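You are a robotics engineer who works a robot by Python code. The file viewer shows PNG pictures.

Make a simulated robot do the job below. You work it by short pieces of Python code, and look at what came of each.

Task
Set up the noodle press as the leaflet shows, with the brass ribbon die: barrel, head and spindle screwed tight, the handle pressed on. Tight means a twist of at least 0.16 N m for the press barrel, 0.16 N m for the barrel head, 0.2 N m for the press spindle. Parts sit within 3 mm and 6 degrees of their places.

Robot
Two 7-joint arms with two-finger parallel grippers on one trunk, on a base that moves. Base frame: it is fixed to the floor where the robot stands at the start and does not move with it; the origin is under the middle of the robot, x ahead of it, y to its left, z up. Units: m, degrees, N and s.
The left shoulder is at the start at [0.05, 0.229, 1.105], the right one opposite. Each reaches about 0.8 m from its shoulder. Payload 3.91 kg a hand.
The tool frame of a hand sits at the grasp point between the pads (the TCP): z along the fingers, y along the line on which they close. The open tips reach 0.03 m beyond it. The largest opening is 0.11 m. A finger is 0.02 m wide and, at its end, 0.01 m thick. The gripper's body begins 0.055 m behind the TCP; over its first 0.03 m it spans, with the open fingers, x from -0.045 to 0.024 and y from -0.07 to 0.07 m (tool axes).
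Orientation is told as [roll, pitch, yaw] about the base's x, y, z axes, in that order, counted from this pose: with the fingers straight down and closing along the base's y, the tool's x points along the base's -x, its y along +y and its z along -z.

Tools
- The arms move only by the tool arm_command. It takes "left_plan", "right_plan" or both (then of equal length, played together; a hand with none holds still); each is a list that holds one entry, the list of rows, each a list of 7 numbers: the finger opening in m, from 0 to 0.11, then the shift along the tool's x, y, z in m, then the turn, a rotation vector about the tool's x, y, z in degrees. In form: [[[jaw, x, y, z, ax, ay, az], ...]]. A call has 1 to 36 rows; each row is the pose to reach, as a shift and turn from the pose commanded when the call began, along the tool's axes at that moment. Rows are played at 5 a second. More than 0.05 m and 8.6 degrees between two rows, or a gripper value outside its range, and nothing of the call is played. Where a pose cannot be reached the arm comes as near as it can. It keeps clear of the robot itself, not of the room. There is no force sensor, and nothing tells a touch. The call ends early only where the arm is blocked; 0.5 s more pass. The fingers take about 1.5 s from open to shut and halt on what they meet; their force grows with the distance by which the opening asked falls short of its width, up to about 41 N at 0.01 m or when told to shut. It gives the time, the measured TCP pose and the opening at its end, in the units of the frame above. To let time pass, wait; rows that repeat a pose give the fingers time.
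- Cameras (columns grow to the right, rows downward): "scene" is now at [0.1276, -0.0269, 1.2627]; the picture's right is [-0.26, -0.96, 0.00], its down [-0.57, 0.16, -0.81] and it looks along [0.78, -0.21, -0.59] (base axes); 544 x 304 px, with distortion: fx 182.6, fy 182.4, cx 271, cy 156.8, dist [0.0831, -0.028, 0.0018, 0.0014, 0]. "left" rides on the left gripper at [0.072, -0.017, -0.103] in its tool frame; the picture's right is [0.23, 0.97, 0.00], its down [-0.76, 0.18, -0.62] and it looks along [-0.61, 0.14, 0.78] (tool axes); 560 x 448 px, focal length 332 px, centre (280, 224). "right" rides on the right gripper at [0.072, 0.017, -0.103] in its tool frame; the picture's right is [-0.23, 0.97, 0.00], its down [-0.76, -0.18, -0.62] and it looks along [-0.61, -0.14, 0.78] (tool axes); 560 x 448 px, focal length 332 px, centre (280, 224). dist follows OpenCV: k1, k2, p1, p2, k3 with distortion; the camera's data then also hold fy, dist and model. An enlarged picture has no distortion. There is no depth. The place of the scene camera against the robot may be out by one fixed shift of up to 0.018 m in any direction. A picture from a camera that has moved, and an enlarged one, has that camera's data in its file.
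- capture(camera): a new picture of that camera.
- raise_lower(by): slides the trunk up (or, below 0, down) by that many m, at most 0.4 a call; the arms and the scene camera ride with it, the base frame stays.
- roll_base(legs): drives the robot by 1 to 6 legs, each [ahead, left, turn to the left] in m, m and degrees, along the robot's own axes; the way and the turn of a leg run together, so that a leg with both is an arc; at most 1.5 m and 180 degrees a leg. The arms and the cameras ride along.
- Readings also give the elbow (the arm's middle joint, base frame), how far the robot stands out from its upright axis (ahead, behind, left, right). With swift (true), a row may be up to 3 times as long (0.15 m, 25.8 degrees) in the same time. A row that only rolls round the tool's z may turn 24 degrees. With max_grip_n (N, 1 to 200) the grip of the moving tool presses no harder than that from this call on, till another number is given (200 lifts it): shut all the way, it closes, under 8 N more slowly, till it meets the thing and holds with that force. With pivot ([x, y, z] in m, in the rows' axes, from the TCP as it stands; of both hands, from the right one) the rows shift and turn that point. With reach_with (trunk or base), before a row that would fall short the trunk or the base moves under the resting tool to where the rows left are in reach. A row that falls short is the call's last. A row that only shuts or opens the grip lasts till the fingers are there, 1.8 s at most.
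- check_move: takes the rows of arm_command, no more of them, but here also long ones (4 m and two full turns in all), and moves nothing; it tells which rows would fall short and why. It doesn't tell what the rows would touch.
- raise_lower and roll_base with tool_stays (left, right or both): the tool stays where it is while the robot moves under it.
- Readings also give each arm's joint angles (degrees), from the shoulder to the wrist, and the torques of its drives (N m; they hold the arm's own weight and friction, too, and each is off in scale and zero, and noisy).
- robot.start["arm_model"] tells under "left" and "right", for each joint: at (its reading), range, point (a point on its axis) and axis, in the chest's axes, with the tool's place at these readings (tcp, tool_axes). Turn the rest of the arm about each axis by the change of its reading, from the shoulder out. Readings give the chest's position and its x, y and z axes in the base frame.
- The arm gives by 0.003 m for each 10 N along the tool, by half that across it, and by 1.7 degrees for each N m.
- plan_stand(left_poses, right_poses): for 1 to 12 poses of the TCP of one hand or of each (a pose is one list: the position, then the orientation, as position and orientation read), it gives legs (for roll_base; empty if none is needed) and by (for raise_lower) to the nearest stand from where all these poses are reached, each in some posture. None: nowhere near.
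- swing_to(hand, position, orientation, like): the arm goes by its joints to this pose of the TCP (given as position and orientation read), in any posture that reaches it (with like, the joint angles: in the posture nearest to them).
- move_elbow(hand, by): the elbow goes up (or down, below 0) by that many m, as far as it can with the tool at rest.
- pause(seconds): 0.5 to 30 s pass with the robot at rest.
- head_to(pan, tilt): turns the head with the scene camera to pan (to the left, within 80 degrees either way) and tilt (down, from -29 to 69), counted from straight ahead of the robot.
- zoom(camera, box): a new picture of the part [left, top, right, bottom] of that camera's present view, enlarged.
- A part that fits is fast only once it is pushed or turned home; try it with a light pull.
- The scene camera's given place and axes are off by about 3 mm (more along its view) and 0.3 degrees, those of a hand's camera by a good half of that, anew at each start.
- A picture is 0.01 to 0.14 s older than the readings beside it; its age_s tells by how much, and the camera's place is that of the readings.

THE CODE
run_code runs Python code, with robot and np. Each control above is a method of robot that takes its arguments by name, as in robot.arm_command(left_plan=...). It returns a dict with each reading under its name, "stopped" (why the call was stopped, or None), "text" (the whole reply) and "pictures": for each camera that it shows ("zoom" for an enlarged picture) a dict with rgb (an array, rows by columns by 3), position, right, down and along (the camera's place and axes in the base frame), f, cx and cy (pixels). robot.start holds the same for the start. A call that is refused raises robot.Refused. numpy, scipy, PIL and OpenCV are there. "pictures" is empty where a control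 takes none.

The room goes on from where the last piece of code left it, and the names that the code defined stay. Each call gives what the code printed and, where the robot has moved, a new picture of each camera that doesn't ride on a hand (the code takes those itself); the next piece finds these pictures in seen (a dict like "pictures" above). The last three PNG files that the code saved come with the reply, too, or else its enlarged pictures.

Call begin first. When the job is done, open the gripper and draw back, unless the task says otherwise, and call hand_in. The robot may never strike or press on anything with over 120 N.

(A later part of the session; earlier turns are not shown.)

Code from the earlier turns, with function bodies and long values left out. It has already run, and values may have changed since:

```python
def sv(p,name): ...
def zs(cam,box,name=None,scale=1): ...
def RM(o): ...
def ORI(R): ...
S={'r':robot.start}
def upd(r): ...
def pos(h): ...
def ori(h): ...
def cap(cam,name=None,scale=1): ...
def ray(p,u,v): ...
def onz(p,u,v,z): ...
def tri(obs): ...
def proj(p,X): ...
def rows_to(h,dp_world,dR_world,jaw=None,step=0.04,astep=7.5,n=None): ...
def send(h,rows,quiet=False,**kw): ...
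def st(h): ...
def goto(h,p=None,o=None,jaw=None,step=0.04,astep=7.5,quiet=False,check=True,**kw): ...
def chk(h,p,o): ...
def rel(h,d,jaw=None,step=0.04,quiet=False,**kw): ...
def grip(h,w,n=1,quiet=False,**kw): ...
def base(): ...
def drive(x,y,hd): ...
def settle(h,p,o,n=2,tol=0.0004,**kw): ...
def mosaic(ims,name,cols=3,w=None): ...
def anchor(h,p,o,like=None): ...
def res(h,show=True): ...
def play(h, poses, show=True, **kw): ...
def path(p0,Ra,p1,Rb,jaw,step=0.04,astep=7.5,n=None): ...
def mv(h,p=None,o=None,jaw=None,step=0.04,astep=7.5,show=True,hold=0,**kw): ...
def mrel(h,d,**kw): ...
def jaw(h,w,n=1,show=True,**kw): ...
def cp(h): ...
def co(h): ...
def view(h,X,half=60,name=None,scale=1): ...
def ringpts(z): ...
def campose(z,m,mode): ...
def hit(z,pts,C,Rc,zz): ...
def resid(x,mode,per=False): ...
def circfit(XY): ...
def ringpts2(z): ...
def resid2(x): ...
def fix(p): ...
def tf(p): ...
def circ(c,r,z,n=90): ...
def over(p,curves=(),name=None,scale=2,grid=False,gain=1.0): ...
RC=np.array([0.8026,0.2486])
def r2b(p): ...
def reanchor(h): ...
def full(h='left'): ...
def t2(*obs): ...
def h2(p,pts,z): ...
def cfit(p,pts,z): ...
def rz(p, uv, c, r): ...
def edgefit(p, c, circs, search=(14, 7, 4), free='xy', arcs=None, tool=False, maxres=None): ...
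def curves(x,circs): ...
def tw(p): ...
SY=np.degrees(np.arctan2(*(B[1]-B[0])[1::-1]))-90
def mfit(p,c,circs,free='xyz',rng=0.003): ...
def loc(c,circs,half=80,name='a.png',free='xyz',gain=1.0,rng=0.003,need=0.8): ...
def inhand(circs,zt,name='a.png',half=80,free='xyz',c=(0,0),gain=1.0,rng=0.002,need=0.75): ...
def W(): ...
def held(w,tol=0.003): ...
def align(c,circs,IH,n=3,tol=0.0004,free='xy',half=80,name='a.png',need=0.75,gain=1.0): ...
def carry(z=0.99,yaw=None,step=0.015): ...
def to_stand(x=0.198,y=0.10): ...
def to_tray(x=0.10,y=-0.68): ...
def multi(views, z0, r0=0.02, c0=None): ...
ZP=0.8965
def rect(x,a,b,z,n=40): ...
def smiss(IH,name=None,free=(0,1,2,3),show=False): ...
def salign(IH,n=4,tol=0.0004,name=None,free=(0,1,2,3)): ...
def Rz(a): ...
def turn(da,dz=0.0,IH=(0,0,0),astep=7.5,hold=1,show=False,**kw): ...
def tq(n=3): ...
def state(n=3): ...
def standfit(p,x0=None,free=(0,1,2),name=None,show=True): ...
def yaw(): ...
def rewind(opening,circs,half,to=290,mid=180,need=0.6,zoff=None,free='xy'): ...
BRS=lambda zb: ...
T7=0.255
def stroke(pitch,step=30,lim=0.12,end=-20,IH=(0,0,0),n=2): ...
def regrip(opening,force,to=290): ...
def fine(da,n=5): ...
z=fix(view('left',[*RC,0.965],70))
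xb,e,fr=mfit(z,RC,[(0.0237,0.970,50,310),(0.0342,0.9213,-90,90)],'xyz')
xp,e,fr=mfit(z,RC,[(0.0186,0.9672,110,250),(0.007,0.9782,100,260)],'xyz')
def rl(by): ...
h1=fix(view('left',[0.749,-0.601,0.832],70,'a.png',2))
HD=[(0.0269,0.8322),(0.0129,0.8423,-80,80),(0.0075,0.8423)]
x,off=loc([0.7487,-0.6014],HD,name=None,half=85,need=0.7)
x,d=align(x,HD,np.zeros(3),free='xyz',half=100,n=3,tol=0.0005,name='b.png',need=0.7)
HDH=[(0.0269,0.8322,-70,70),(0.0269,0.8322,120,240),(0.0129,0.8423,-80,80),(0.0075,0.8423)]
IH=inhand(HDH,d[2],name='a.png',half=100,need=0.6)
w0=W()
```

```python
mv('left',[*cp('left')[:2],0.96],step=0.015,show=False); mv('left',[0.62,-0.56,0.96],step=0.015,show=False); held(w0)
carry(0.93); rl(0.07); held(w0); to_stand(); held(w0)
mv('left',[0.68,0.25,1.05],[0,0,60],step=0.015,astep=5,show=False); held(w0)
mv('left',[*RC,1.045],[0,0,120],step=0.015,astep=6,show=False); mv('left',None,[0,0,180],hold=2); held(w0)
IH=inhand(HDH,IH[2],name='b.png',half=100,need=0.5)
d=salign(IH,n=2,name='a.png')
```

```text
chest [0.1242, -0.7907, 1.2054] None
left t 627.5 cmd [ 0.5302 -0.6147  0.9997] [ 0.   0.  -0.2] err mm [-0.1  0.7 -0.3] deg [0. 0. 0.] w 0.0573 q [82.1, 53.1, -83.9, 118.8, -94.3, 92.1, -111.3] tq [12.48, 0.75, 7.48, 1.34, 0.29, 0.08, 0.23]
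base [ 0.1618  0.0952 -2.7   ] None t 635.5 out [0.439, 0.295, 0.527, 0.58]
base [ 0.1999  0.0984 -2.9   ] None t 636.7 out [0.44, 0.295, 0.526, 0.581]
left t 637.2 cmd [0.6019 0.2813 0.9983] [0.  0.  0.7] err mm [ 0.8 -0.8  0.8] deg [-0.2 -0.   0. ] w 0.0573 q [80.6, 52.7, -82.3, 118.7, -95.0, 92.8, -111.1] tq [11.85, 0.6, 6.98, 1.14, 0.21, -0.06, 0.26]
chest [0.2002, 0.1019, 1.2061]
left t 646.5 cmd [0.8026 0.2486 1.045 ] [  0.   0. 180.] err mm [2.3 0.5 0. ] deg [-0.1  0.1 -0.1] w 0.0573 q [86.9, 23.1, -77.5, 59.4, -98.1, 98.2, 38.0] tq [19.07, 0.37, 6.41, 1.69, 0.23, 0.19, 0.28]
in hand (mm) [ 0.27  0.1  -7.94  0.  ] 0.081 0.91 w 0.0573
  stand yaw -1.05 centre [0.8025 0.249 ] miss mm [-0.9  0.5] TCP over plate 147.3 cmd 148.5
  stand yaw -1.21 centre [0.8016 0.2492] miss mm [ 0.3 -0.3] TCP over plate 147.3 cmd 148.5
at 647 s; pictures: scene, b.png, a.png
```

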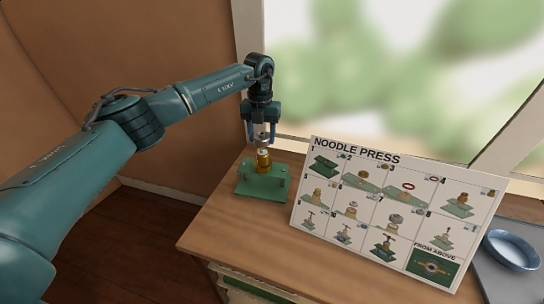

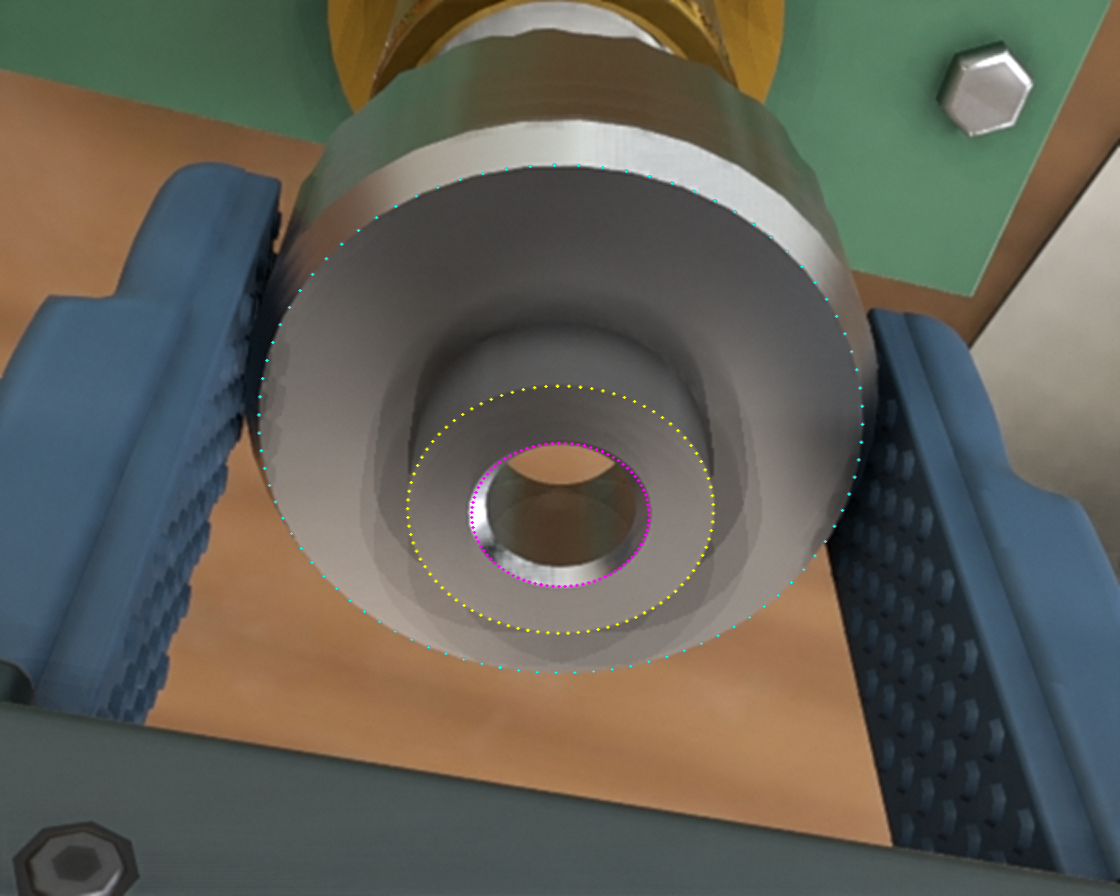

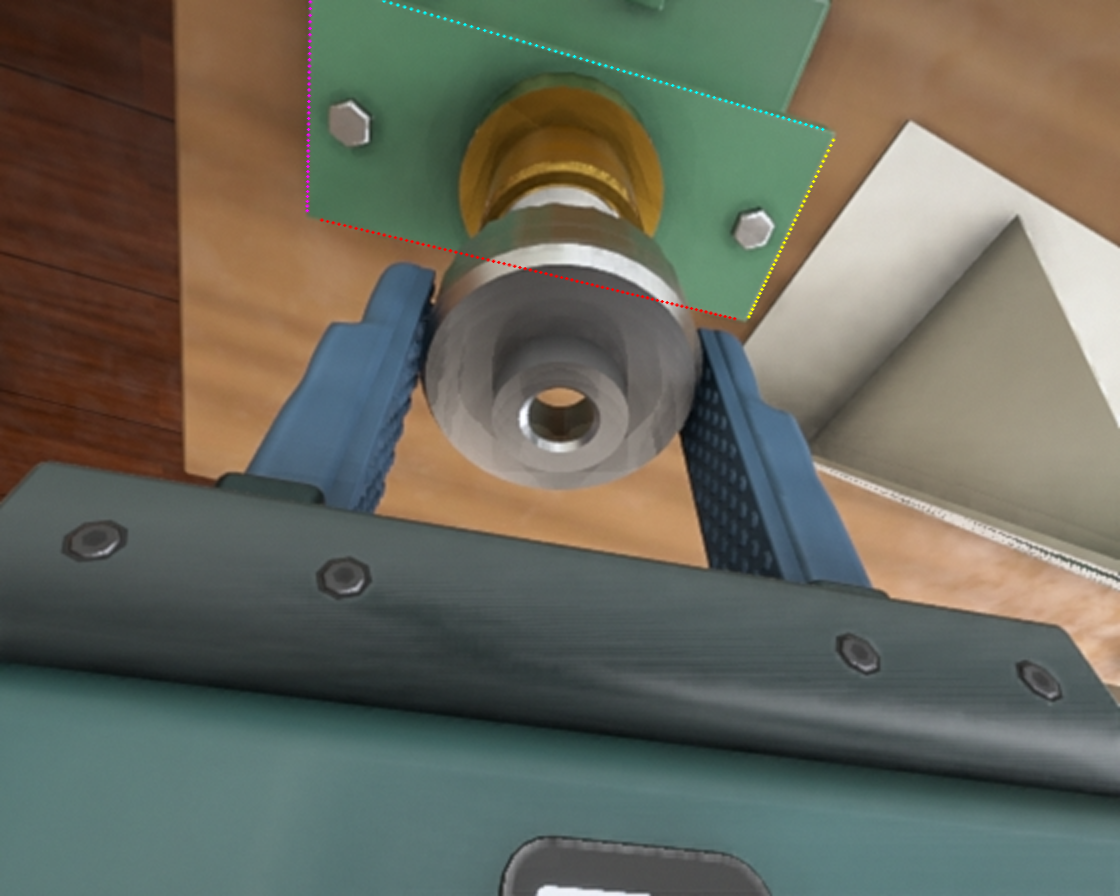

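```python
mv('left',[*cp('left')[:2],1.008],step=0.007,hold=1,show=False); salign(IH,n=5,tol=0.0004)
turn(110,IH=IH); t0,a=state(); smiss(IH)
for i in range(8):
    mrel('left',[0,0,-0.0015],hold=1,show=False); t,a=state(); d,x=smiss(IH,name='a.png')
    if t[0]<t0[0]-2.2: break
zs('scene',[235,120,295,170],'b.png',2);
```

```text
stand yaw -1.18 centre [0.8036 0.2488] miss mm [0.6 0. ] TCP over plate 112.0 cmd 111.5
  stand yaw -1.06 centre [0.8024 0.2478] miss mm [0.3 0.8] TCP over plate 112.2 cmd 111.5
  stand yaw -1.10 centre [0.8031 0.2483] miss mm [ 0.  -0.3] TCP over plate 112.2 cmd 111.5
yaw 290.0 q7 147.9 err [-0.2  1.  -0.5] [-0.06 -0.13  0.  ] tq [18.79  0.52  6.62  2.28  0.18  0.13  0.27] w 0.0573
  stand yaw -1.55 centre [0.8047 0.2481] miss mm [ 3.4 -0.7] TCP over plate 111.5 cmd 111.5
yaw 290.0 q7 148.1 err [ 0.   0.1 -0.2] [-0.06 -0.13  0.  ] tq [18.79  0.4   6.23  1.97  0.23  0.04  0.26] w 0.0573
  stand yaw -1.62 centre [0.8052 0.2491] miss mm [ 3.2 -0.5] TCP over plate 108.3 cmd 110.0
yaw 290.0 q7 148.0 err [-1.3  0.   1.5] [-0.06 -0.13  0.  ] tq [18.73  0.43  6.52  1.97  0.22  0.06  0.26] w 0.0573
  stand yaw -1.55 centre [0.8036 0.2476] miss mm [ 2.6 -0.3] TCP over plate 106.8 cmd 108.5
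yaw 290.0 q7 148.0 err [-1.   0.7  1. ] [-0.06 -0.13  0.  ] tq [18.88  0.56  6.52  1.96  0.21  0.06  0.27] w 0.0573
  stand yaw -1.65 centre [0.8046 0.2491] miss mm [ 2.7 -0.6] TCP over plate 105.4 cmd 107.0
yaw 290.0 q7 147.9 err [0.5 0.4 0.4] [-0.06 -0.13  0.  ] tq [18.9   0.65  6.4   2.07  0.24  0.23  0.25] w 0.0573
  stand yaw -1.56 centre [0.8049 0.249 ] miss mm [ 3.2 -0.4] TCP over plate 106.0 cmd 105.5
yaw 290.0 q7 147.7 err [ 1.1  0.8 -0.5] [-0.15 -0.16  0.  ] tq [17.49  1.4   5.94  1.57  0.02  0.49  0.25] w 0.0573
  stand yaw -1.53 centre [0.8047 0.2484] miss mm [ 2.8 -0.4] TCP over plate 104.9 cmd 104.0
yaw 290.0 q7 147.7 err [1.1 0.8 1. ] [-0.15 -0.16  0.  ] tq [16.16  1.75  5.35  1.6  -0.07  0.45  0.31] w 0.0573
  stand yaw -1.50 centre [0.8047 0.2484] miss mm [ 2.8 -0.4] TCP over plate 104.9 cmd 102.5
at 663 s; pictures: scene, a.png, b.png
```

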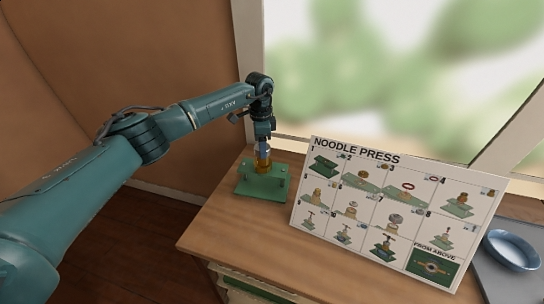

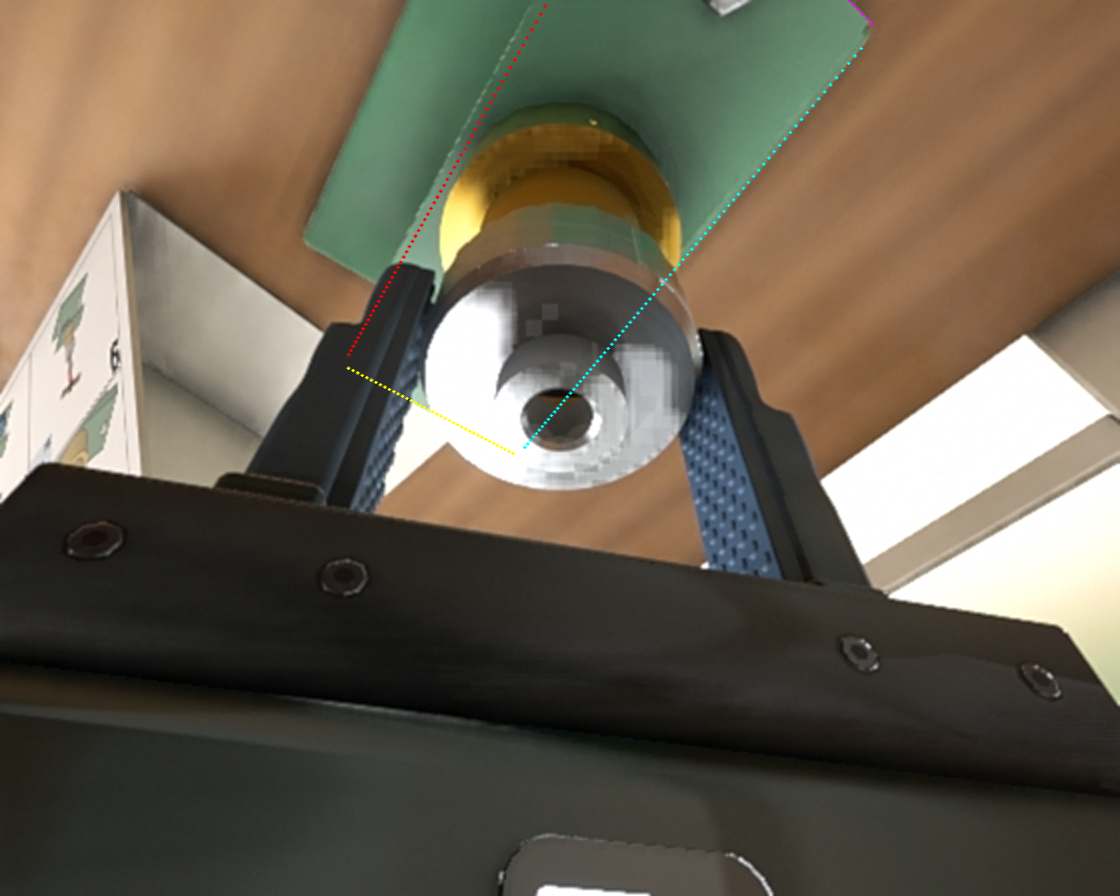

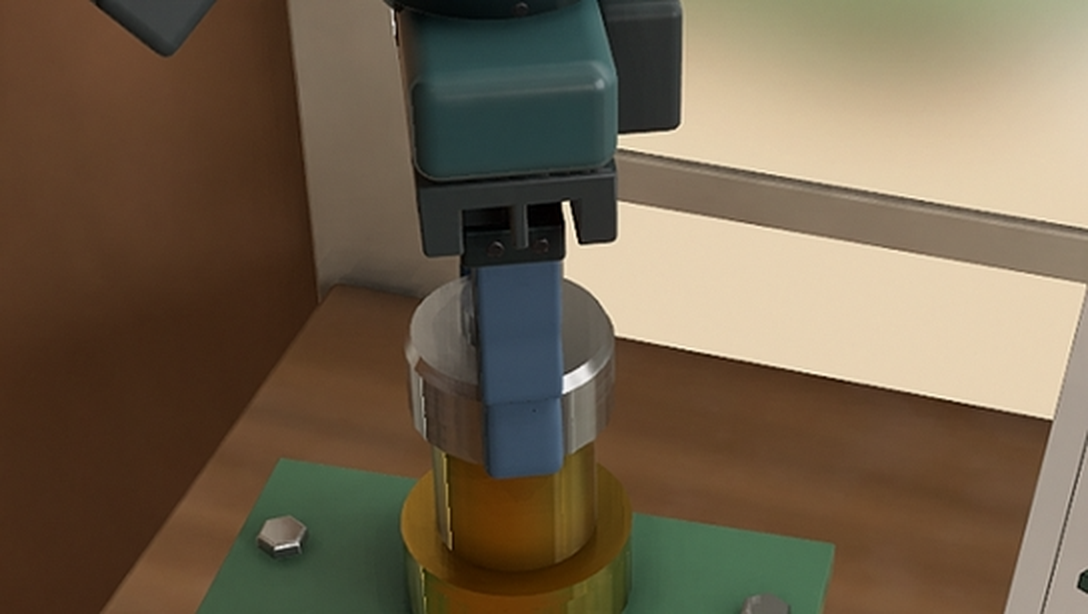

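```python
def yaw(): return S['r']['left_joint angles'][6]+142.0
mrel('left',[0,0,0.0003],hold=1,show=False)
jaw('left',0.0,n=2,max_grip_n=12)
r=stroke(0.0015,IH=IH); print(r); d,x=smiss(IH,name='a.png')
if r=='end':
    mrel('left',[0,0,0.004],step=0.002,hold=1,show=False); state(); smiss(IH)
    mrel('left',[0,0,-0.003],step=0.002,hold=1,show=False)
```

```text
left t 663.9 cmd [0.8022 0.2498 0.9993] [  0.   0. -70.] err mm [1.1 0.8 0.7] deg [-0.2 -0.2  0. ] w 0.0574 q [80.6, 23.4, -74.1, 60.3, -103.5, 95.9, 147.6] tq [15.8, 1.69, 5.21, 1.46, -0.04, 0.48, 0.15]
yaw 260 z 0.9999 err [1.1 0.7 0.7] yawerr 0.0 t1 16.3 t5 0.52 t6 0.47 T7 -0.06 w 0.0574
yaw 230 z 0.9998 err [1.1 0.7 0.8] yawerr -0.1 t1 15.9 t5 0.52 t6 0.59 T7 -0.10 w 0.0574
yaw 200 z 0.9997 err [1.  0.7 0.8] yawerr -0.3 t1 16.6 t5 0.76 t6 0.27 T7 -0.02 w 0.0574
yaw 170 z 0.9995 err [1.1 0.7 0.7] yawerr -0.2 t1 16.1 t5 0.10 t6 0.42 T7 0.05 w 0.0574
yaw 140 z 1.0005 err [-0.  -0.2  1.8] yawerr 0.3 t1 16.3 t5 0.71 t6 0.72 T7 -0.04 w 0.0574
yaw 110 z 1.0004 err [-0.  -0.1  1.9] yawerr -0.1 t1 16.0 t5 0.71 t6 0.70 T7 -0.05 w 0.0574
yaw 80 z 1.0003 err [-0.  -0.1  1.9] yawerr -0.0 t1 16.1 t5 0.48 t6 0.88 T7 -0.01 w 0.0574
yaw 51 z 1.0001 err [ 0.  -0.1  1.8] yawerr 0.1 t1 15.6 t5 0.69 t6 0.52 T7 -0.03 w 0.0574
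yaw 20 z 1.0000 err [ 0.1 -0.1  1.8] yawerr -0.1 t1 16.2 t5 0.34 t6 0.18 T7 -0.04 w 0.0574
yaw -10 z 1.0000 err [1.  0.2 2. ] yawerr -0.1 t1 16.1 t5 0.52 t6 -0.25 T7 -0.07 w 0.0574
yaw -20 z 0.9999 err [1.  0.2 1.9] yawerr 0.1 t1 16.3 t5 0.64 t6 -0.26 T7 -0.03 w 0.0574
end
  stand yaw -0.96 centre [0.8018 0.248 ] miss mm [ 0.3 -0.3] TCP over plate 102.6 cmd 101.5
yaw 339.6 q7 -161.8 err [ 1.1  0.2 -2. ] [0.13 0.06 0.1 ] tq [20.86  0.79  7.31  1.02 -0.11 -0.23  0.25] w 0.0574
  stand yaw -0.92 centre [0.8018 0.2477] miss mm [ 0.3 -0.2] TCP over plate 102.7 cmd 105.5
at 684 s; pictures: scene, a.png
```

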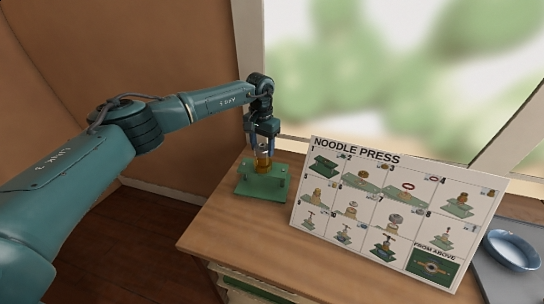

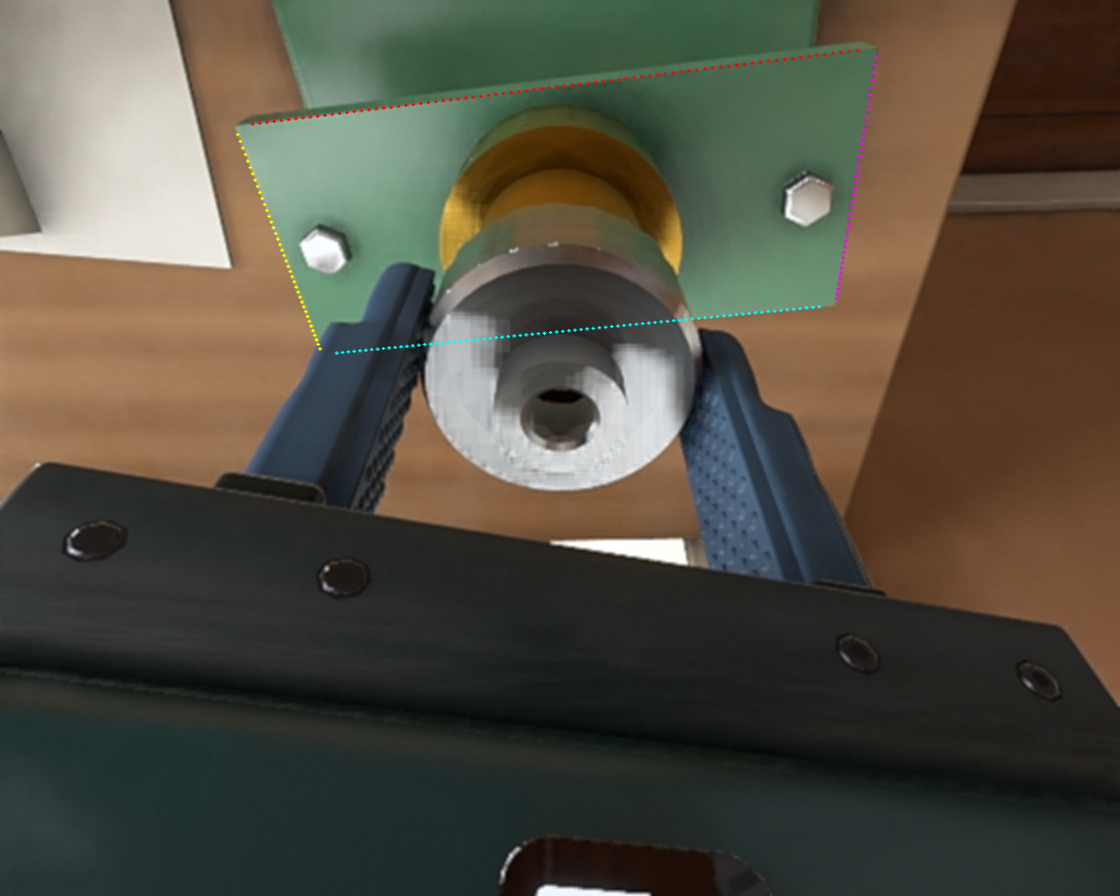

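```python
for k in range(4):
    regrip(0.075,12); r=stroke(0.0015); print(r)
    if r!='end': break
    d,x=smiss(np.zeros(3),name='a.png')
    if abs(x[2]-SY)>1: break
zs('scene',[235,120,295,170],'b.png',2);
```

```text
yaw 260 z 0.9991 err [0.2 0.4 0.2] yawerr 0.3 t1 16.3 t5 0.74 t6 0.41 T7 -0.08 w 0.0566
yaw 230 z 0.9989 err [0.4 0.3 0.1] yawerr 0.3 t1 16.8 t5 0.75 t6 0.52 T7 -0.04 w 0.0566
yaw 199 z 0.9988 err [0.5 0.1 0.2] yawerr -0.0 t1 17.7 t5 0.64 t6 0.52 T7 -0.03 w 0.0566
yaw 170 z 0.9987 err [ 0.4 -0.1  0.2] yawerr -0.0 t1 16.9 t5 0.68 t6 0.63 T7 -0.04 w 0.0566
yaw 140 z 0.9986 err [ 0.2 -0.1  0.2] yawerr -0.0 t1 17.7 t5 0.28 t6 0.03 T7 0.02 w 0.0564
yaw 110 z 0.9978 err [ 0.8  0.8 -0.5] yawerr 0.1 t1 19.0 t5 0.17 t6 0.01 T7 0.08 w 0.0565
yaw 80 z 0.9983 err [-0.3  0.8  0.2] yawerr -0.3 t1 18.3 t5 0.29 t6 0.60 T7 -0.04 w 0.0559
yaw 50 z 0.9982 err [0.1 0.6 0.2] yawerr -0.0 t1 18.5 t5 0.77 t6 0.71 T7 -0.05 w 0.0559
yaw 20 z 0.9977 err [ 0.8 -0.3 -0.2] yawerr -0.0 t1 18.0 t5 0.86 t6 0.74 T7 -0.05 w 0.0559
yaw -10 z 0.9976 err [ 0.9 -0.6 -0.2] yawerr -0.3 t1 18.4 t5 0.35 t6 0.80 T7 -0.05 w 0.0559
yaw -20 z 0.9976 err [ 0.8 -0.7 -0.1] yawerr -0.4 t1 18.6 t5 0.38 t6 0.68 T7 -0.07 w 0.0559
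end
  stand yaw -0.93 centre [0.8029 0.2489] miss mm [-0.3 -0.1] TCP over plate 101.0 cmd 101.2
yaw 259 z 0.9968 err [ 0.7 -0.2 -0.8] yawerr -0.1 t1 20.9 t5 -0.04 t6 0.16 T7 0.07 w 0.0577
yaw 229 z 0.9967 err [ 0.7 -0.2 -0.8] yawerr 0.0 t1 20.8 t5 -0.19 t6 0.08 T7 -0.02 w 0.0577
yaw 199 z 0.9965 err [ 0.7 -0.2 -0.8] yawerr 0.2 t1 21.0 t5 -0.05 t6 -0.07 T7 0.03 w 0.0577
yaw 169 z 0.9964 err [ 0.8 -0.2 -0.8] yawerr -0.2 t1 21.3 t5 -0.11 t6 -0.14 T7 0.03 w 0.0577
yaw 140 z 0.9966 err [ 0.4  0.7 -0.5] yawerr 0.1 t1 21.2 t5 0.11 t6 -0.11 T7 -0.02 w 0.0577
yaw 110 z 0.9965 err [ 0.3  0.8 -0.5] yawerr -0.0 t1 19.6 t5 -0.21 t6 0.24 T7 -0.03 w 0.0577
yaw 80 z 0.9963 err [ 0.3  0.8 -0.5] yawerr 0.1 t1 18.4 t5 0.62 t6 0.38 T7 -0.04 w 0.0577
yaw 50 z 0.9962 err [ 0.4  0.9 -0.5] yawerr -0.1 t1 20.2 t5 0.28 t6 0.73 T7 -0.03 w 0.0577
yaw 20 z 0.9961 err [ 0.4  0.8 -0.5] yawerr -0.2 t1 21.2 t5 0.46 t6 0.42 T7 0.03 w 0.0577
yaw -10 z 0.9964 err [ 1.4 -0.7 -0.1] yawerr -0.1 t1 20.1 t5 0.45 t6 0.70 T7 -0.01 w 0.0577
yaw -20 z 0.9963 err [ 1.4 -0.7 -0.1] yawerr -0.1 t1 20.8 t5 0.44 t6 0.81 T7 -0.08 w 0.0577
end
  stand yaw -1.09 centre [0.8029 0.2487] miss mm [ 0.4 -0. ] TCP over plate 99.3 cmd 99.9
yaw 260 z 0.9964 err [0.6 0.3 0.1] yawerr 0.1 t1 17.3 t5 0.64 t6 0.49 T7 -0.04 w 0.0579
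yaw 229 z 0.9963 err [0.7 0.3 0.1] yawerr -0.1 t1 17.9 t5 0.28 t6 0.18 T7 -0.01 w 0.0579
yaw 200 z 0.9961 err [0.8 0.2 0. ] yawerr 0.1 t1 17.4 t5 0.25 t6 0.05 T7 0.04 w 0.0579
yaw 170 z 0.9960 err [0.8 0.1 0.1] yawerr -0.0 t1 17.2 t5 0.67 t6 0.43 T7 -0.02 w 0.0579
yaw 140 z 0.9954 err [-1.1 -0.5 -0.4] yawerr 0.3 t1 17.2 t5 0.62 t6 0.47 T7 -0.32 w 0.0579
   again T7 -0.28
torque
at 748 s; pictures: scene, a.png, b.png
```

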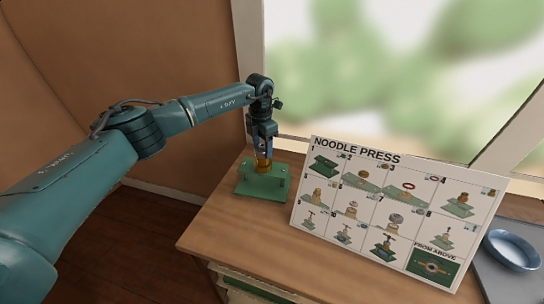

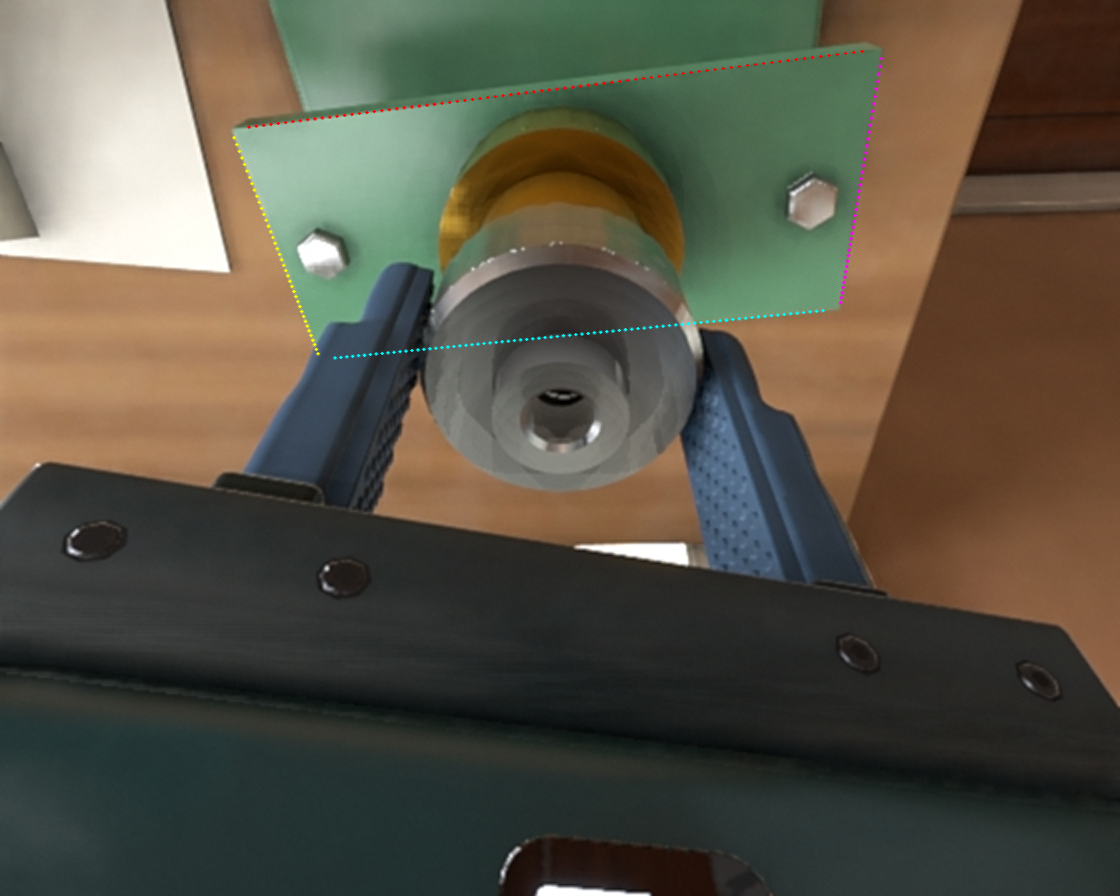

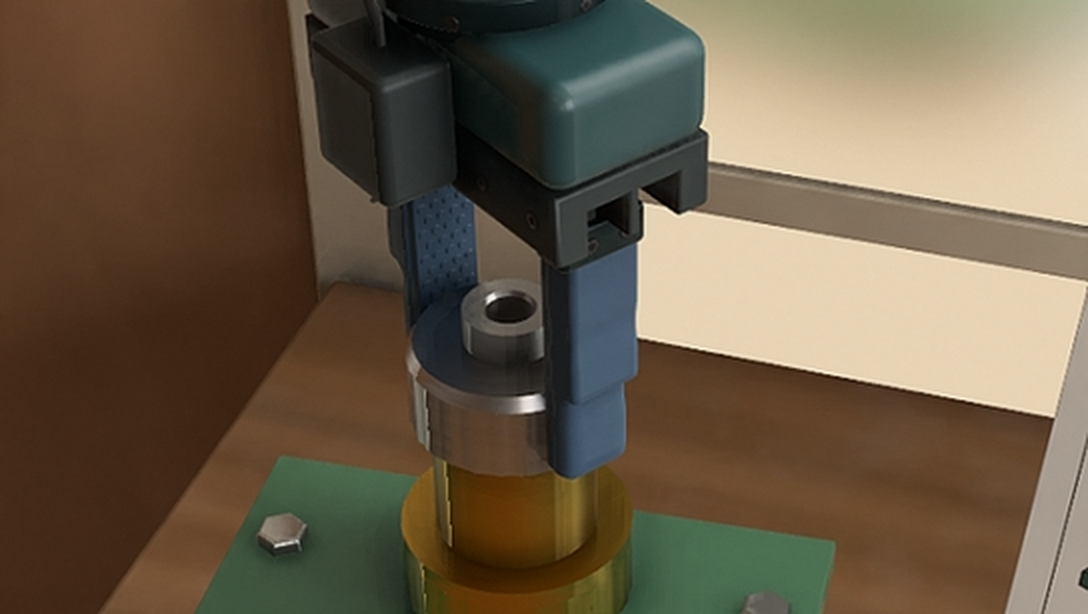

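```python
jaw('left',0.0,n=2,max_grip_n=24,show=False); print('T7',tq(4)[6]-T7)
ims=[zs('left',[205,90,355,210])['rgb']]
for i in range(5):
    t=fine(0.8); ims.append(zs('left',[205,90,355,210])['rgb'])
    if t<-0.38: break
mosaic(ims,'a.png',3)
```

```text
T7 -0.2925
yaw 139.4 cmd 138.7 yawerr 0.4 t1 18.0 t5 0.42 t6 0.54 T7 -0.28 w 0.0577
yaw 138.9 cmd 137.9 yawerr 0.5 t1 19.6 t5 0.55 t6 0.38 T7 -0.24 w 0.0577
yaw 138.1 cmd 137.1 yawerr 0.5 t1 19.6 t5 0.60 t6 0.43 T7 -0.29 w 0.0577
yaw 137.3 cmd 136.3 yawerr 0.5 t1 18.6 t5 0.62 t6 0.37 T7 -0.30 w 0.0577
yaw 136.7 cmd 135.5 yawerr 0.8 t1 18.3 t5 0.67 t6 0.27 T7 -0.57 w 0.0576
at 764 s; pictures: scene, a.png
```

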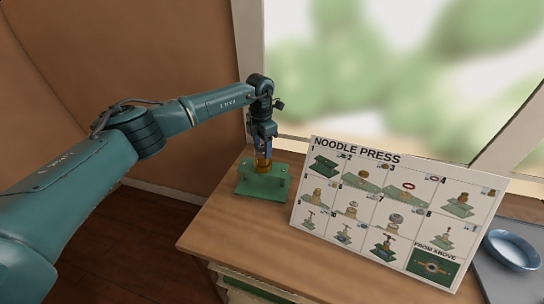

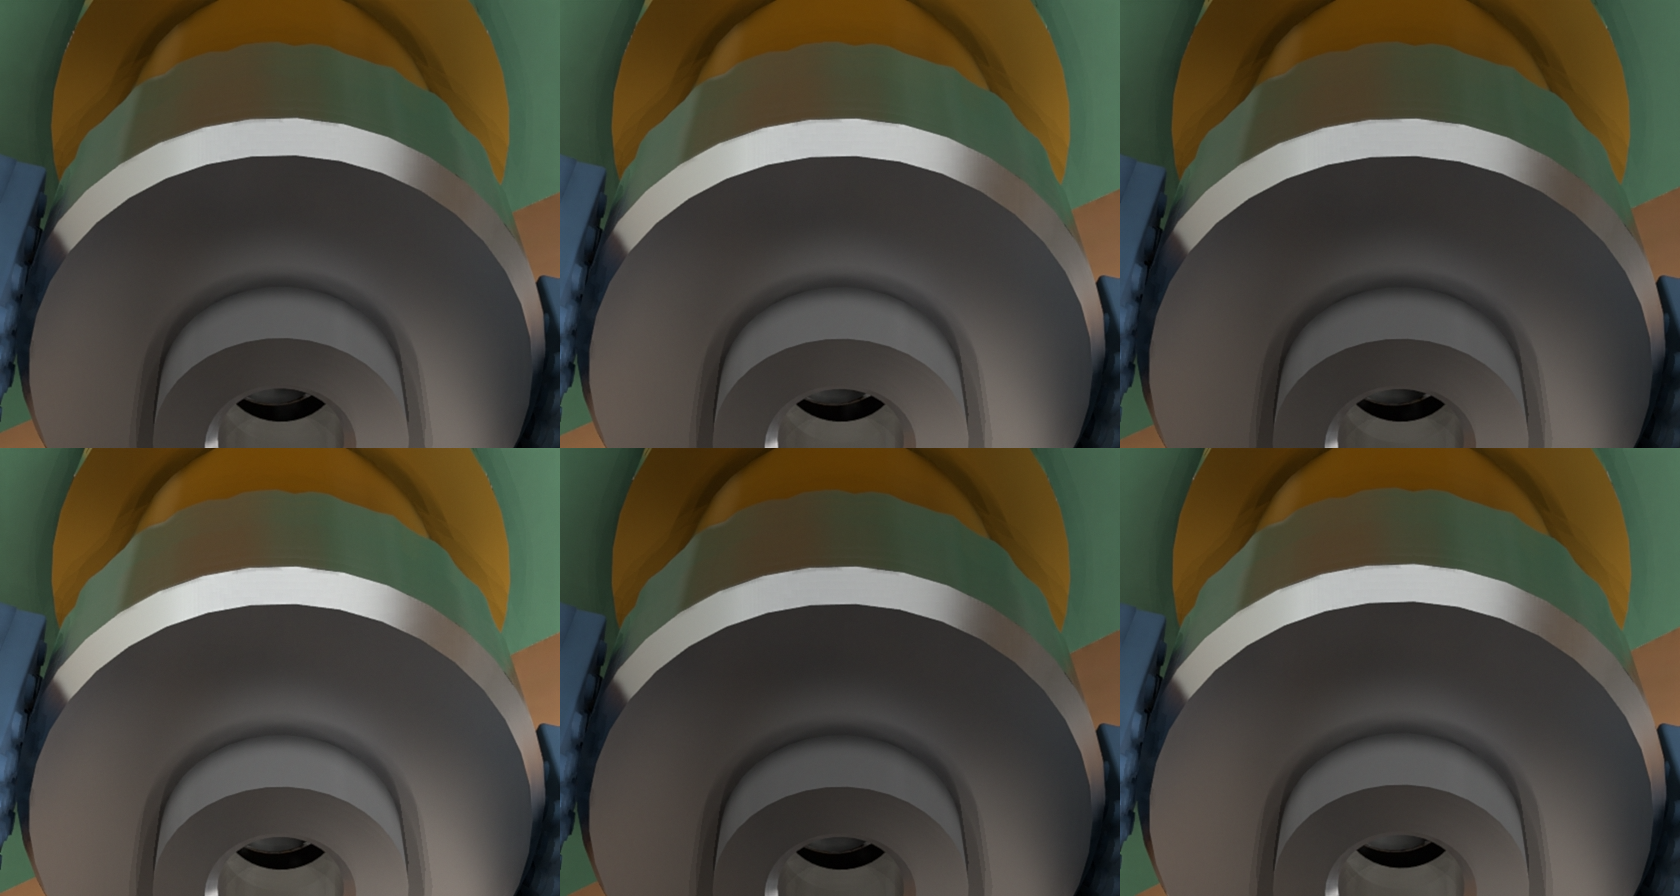

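```python
jaw('left',0.075); mrel('left',[0,0,0.05],step=0.02,show=False)
mv('left',[*RC,1.06],[0,0,70],show=False); mv('left',None,[0,0,0],hold=2)
z=fix(view('left',[*RC,0.99],70)); xs=standfit(fix(z['full']),free=(0,1,2,3))
HS=[(0.0269,0.9874),(0.0129,0.9975,-80,80),(0.0075,0.9975)]
x,e,fr=mfit(z,RC,HS,'xyz'); print(x,e,fr,'boss top over plate',0.9975+x[2]-ZP-xs[3])
over(z,curves(x,HS),'a.png')
mv('left',[0.70,0.25,1.06],show=False); carry(1.02,step=0.04); to_tray(0.11,-0.76)
SP0=np.array([0.664,-0.637,0.865])
mv('left',[0.66,-0.637,0.97],[0,0,0],hold=2); s1=fix(view('left',SP0+[0,0,0.01],45,'b.png',2))
mv('left',[0.59,-0.637,0.91],[0,-35,0],hold=2); s2=fix(view('left',SP0,70,'c.png',2))
```

```text
left t 765.1 cmd [0.8021 0.2495 0.9958] [  0.    0.  135.5] err mm [0.4 0.1 0.6] deg [-0.1 -0.1 -0. ] w 0.0746 q [83.5, 24.0, -80.8, 60.4, -98.4, 92.6, -6.1] tq [17.15, 0.55, 6.19, 1.33, 0.27, -0.03, 0.29]
left t 770.7 cmd [0.8026 0.2486 1.06  ] [ 0.  0. -0.] err mm [0.1 0.  1.4] deg [0. 0. 0.] w 0.0746 q [90.9, 23.5, -81.7, 59.2, -93.7, 97.8, -141.8] tq [17.87, -0.33, 6.07, 0.87, 0.28, 0.11, 0.32]
stand [0.8028 0.2476] yaw -1.15 dz,a,b [0.0003 0.0379 0.0898] n [ 0 40 37 40] med 0.06
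[0.8012 0.2477 0.0013 0.    ] 0.06 0.98 boss top over plate 0.10203928890350686
base [ 0.1793  0.1012 -4.9   ] None t 774.3 out [0.439, 0.295, 0.525, 0.581]
base [ 0.0928 -0.7394 -5.6   ] None t 782.2 out [0.44, 0.295, 0.525, 0.58]
base [ 0.1064 -0.7584 -5.7   ] None t 783.4 out [0.44, 0.295, 0.525, 0.581]
left t 784.0 cmd [ 0.5202 -0.5996  1.0188] [ 0.   0.  -2.9] err mm [ 0.4  2.  -0.8] deg [-0.1  0.1  0. ] w 0.0746 q [81.2, 52.2, -78.8, 118.7, -92.7, 96.2, -111.3] tq [11.5, 0.55, 6.47, 1.02, 0.16, 0.03, 0.25]
chest [0.1086, -0.7572, 1.2047]
left t 786.5 cmd [ 0.66  -0.637  0.97 ] [0. 0. 0.] err mm [ 1.2 -0.5  0.4] deg [-0.  -0.1 -0.2] w 0.0746 q [79.5, 32.4, -81.7, 79.9, -99.2, 91.1, -127.8] tq [15.31, 0.9, 6.49, 2.04, 0.14, -0.09, 0.32]
left t 788.0 cmd [ 0.59  -0.637  0.91 ] [ -0. -35.   0.] err mm [ 0.3  1.7 -0.4] deg [-0.2 -0.  -0.2] w 0.0746 q [67.8, 45.8, -92.6, 118.5, -148.1, 77.2, -92.9] tq [11.87, 1.5, 6.27, 2.35, -0.3, 0.03, 0.22]
at 788 s; pictures: scene, a.png, b.png, c.png
```

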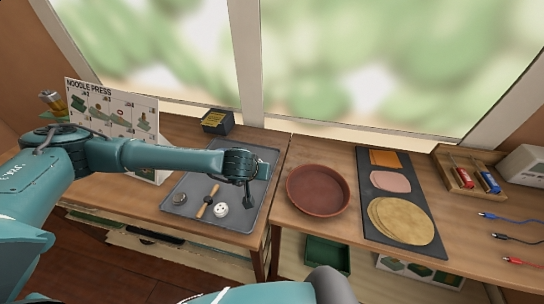

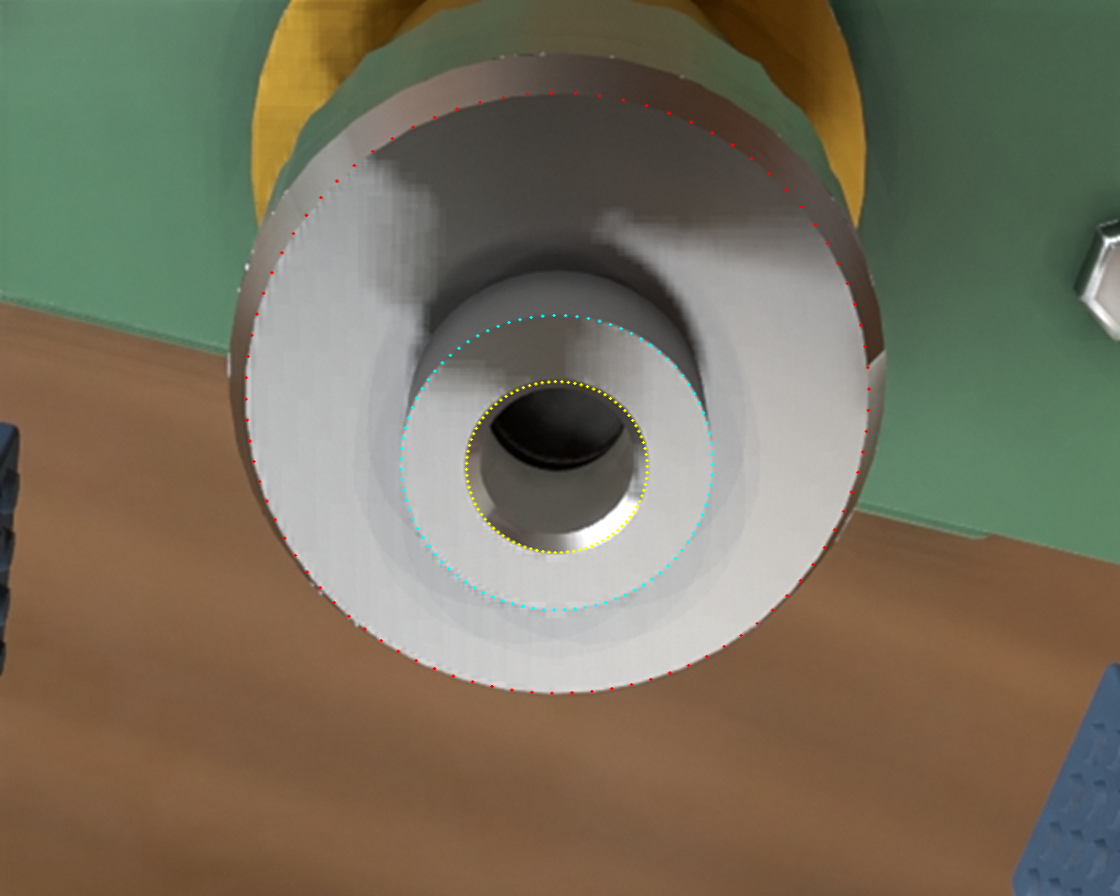

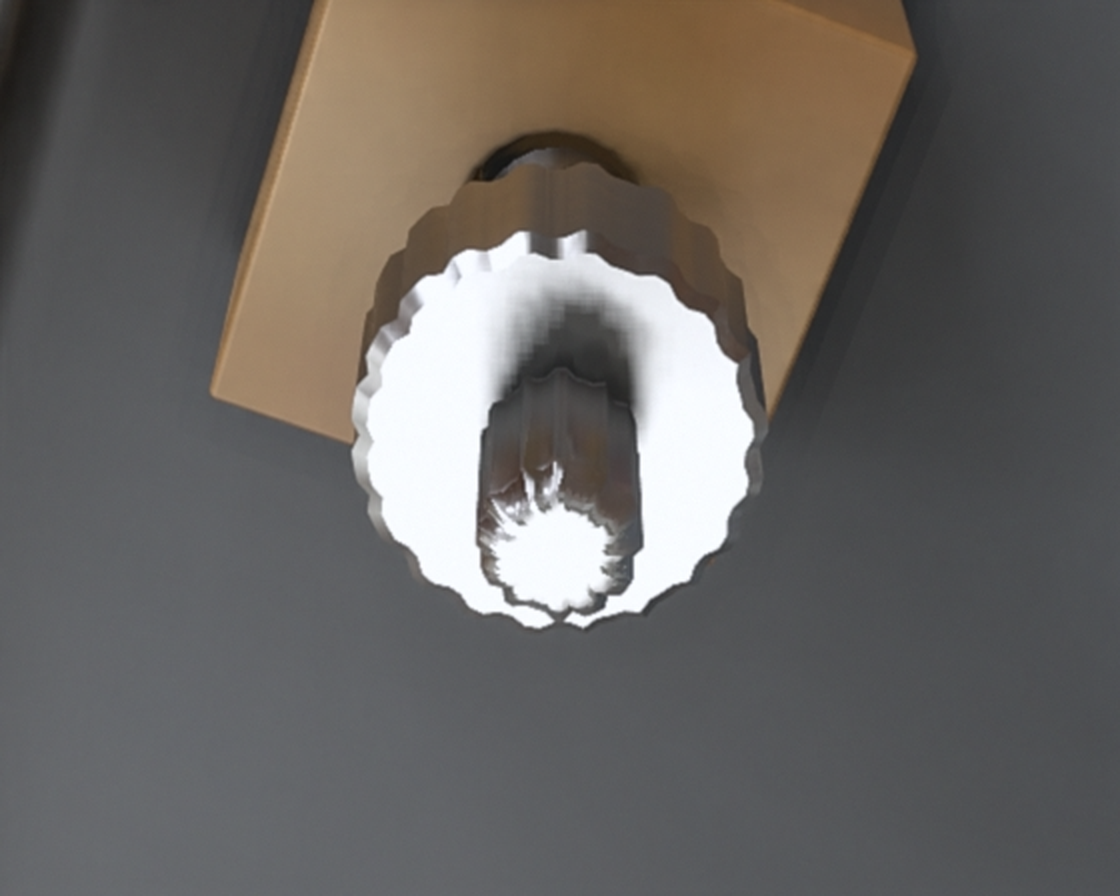

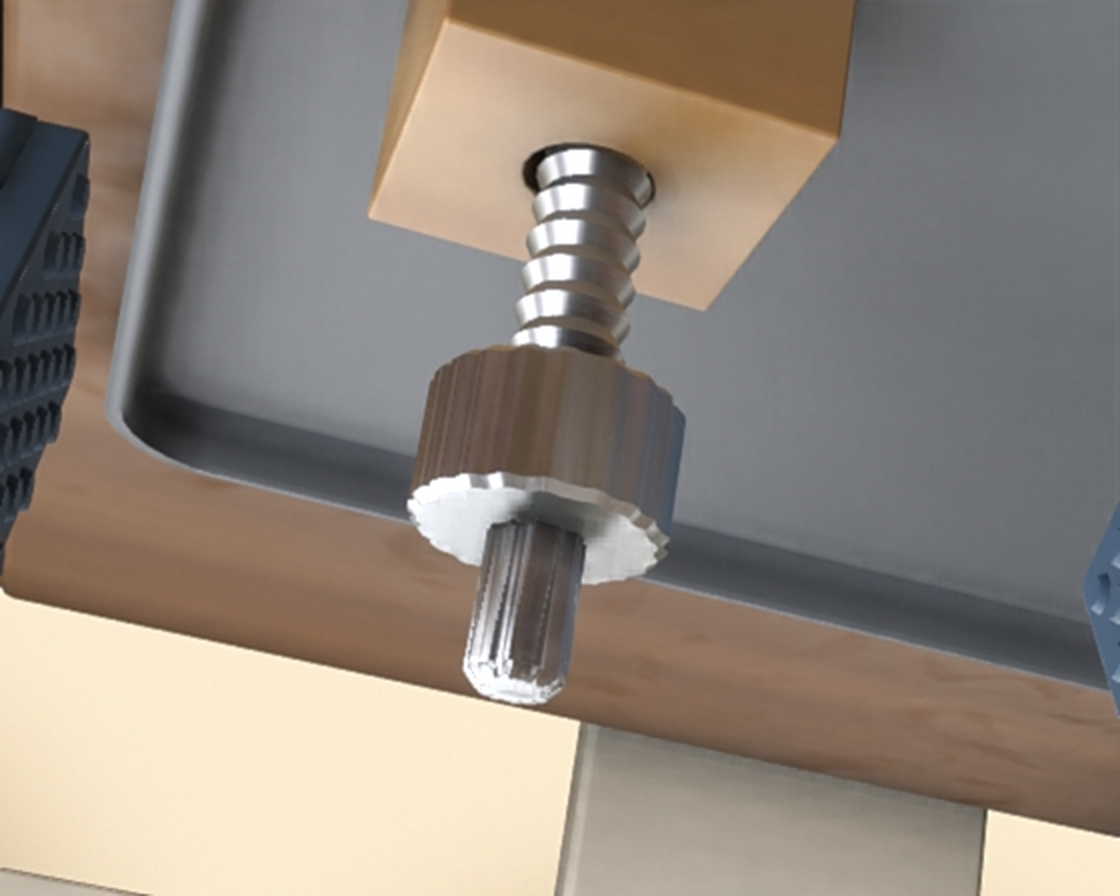

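```python
kt,e=multi([(s1,[(352,440),(766,440),(558,231),(560,630)]),(s2,[(408,508),(670,548),(545,476),(590,584)])],0.875,0.0125); print('knob top rim',kt,e)
print('tip',t2((s1,553,556),(s2,516,690)))
hl,e=multi([(s1,[(558,131),(475,178),(638,178)]),(s2,[(523,168),(656,186),(585,143)])],0.836,0.007); print('hole',hl,e)
print('block',t2((s1,916,55),(s2,838,137)),t2((s1,211,395),(s2,369,217)))
print('knob bottom',rz(s2,(555,347),kt,kt[3]),'knob top',rz(s2,(542,475),kt,kt[3]),'stub foot',rz(s2,(535,521),kt,0.005),'stub top',rz(s2,(518,668),kt,0.005))
print('thread',[rz(s2,uv,kt,0.006) for uv in [(590,183),(584,220),(578,255),(572,291),(568,327)]])
print('stub r',cfit(s1,[(479,545),(642,545),(560,622)],0.889))
```

```text
knob top rim [ 0.6643 -0.6374  0.8748  0.013 ] 0.35
tip (array([ 0.6651, -0.6374,  0.8911]), [0.0001, 0.0001])
hole [ 0.6647 -0.6379  0.8353  0.0069] 0.31
block (array([ 0.6473, -0.6161,  0.8351]), [0.0003, 0.0003]) (array([ 0.682 , -0.6599,  0.8351]), [0.0003, 0.0003])
knob bottom [0.8614, 0.8484] knob top [0.8745, 0.8633] stub foot [0.8759, 0.8718] stub top [0.8908, 0.8875]
thread [[0.8393, 0.8321], [0.8435, 0.8366], [0.8475, 0.8408], [0.8515, 0.8451], [0.8555, 0.8493]]
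stub r (array([ 0.6652, -0.637 ,  0.0048]), np.float64(0.0))
at 788 s; pictures: none, as the robot has not moved
```

```python
KN=[(0.0128,0.8746,-130,130),(0.0128,0.8614,-50,50)]
mv('left',[0.60,-0.637,0.96],[0,0,0],jaw=0.045,show=False)
mv('left',[0.6645,-0.6374,0.945],show=False); mv('left',[0.6645,-0.6374,0.905],step=0.012,hold=2)
x,d=align([0.6645,-0.6374],KN,np.zeros(3),free='xy',half=55,n=2,tol=0.0006,name=None,need=0.35)
mv('left',[*cp('left')[:2],0.886],step=0.006,hold=2)
x,d=align(x,KN,np.zeros(3),free='xy',half=60,n=3,tol=0.0005,name='a.png',need=0.35)
```

```text
left t 791.4 cmd [ 0.6645 -0.6374  0.905 ] [ 0.  0. -0.] err mm [1.  0.7 0.7] deg [-0.1 -0.1 -0.1] w 0.0442 q [74.3, 30.9, -84.9, 75.7, -102.3, 83.7, -129.6] tq [15.8, 1.25, 6.42, 1.68, 0.25, 0.07, 0.35]
fit [ 0.6644 -0.637   0.      0.    ] 0.148 0.65 | first circle from TCP (world mm) [ -0.5   0.1 -30.7] hand mm [ -0.6   0.2 -30.7]
  miss mm [ -0.5   0.1 -30.7]
left t 792.7 cmd [ 0.6645 -0.6374  0.886 ] [ 0.  0. -0.] err mm [-1.2 -0.2  0.6] deg [-0.1 -0.1 -0.1] w 0.0442 q [72.6, 30.1, -85.6, 74.3, -103.3, 81.6, -129.9] tq [15.83, 0.71, 6.03, 2.19, 0.21, 0.03, 0.26]
fit [ 0.6648 -0.6336  0.      0.    ] 0.151 0.58 | first circle from TCP (world mm) [  1.    5.6 -11.2] hand mm [  0.9   5.6 -11.2]
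  miss mm [  1.    5.6 -11.2]
fit [ 0.6683 -0.634   0.      0.    ] 0.127 0.64 | first circle from TCP (world mm) [  2.5  -0.4 -10.5] hand mm [  2.4  -0.4 -10.6]
  miss mm [  2.5  -0.4 -10.5]
fit [ 0.6681 -0.629   0.      0.    ] 0.106 0.72 | first circle from TCP (world mm) [  0.3   5.1 -10.7] hand mm [  0.3   5.1 -10.7]
  miss mm [  0.3   5.1 -10.7]
at 794 s; pictures: scene, a.png
```

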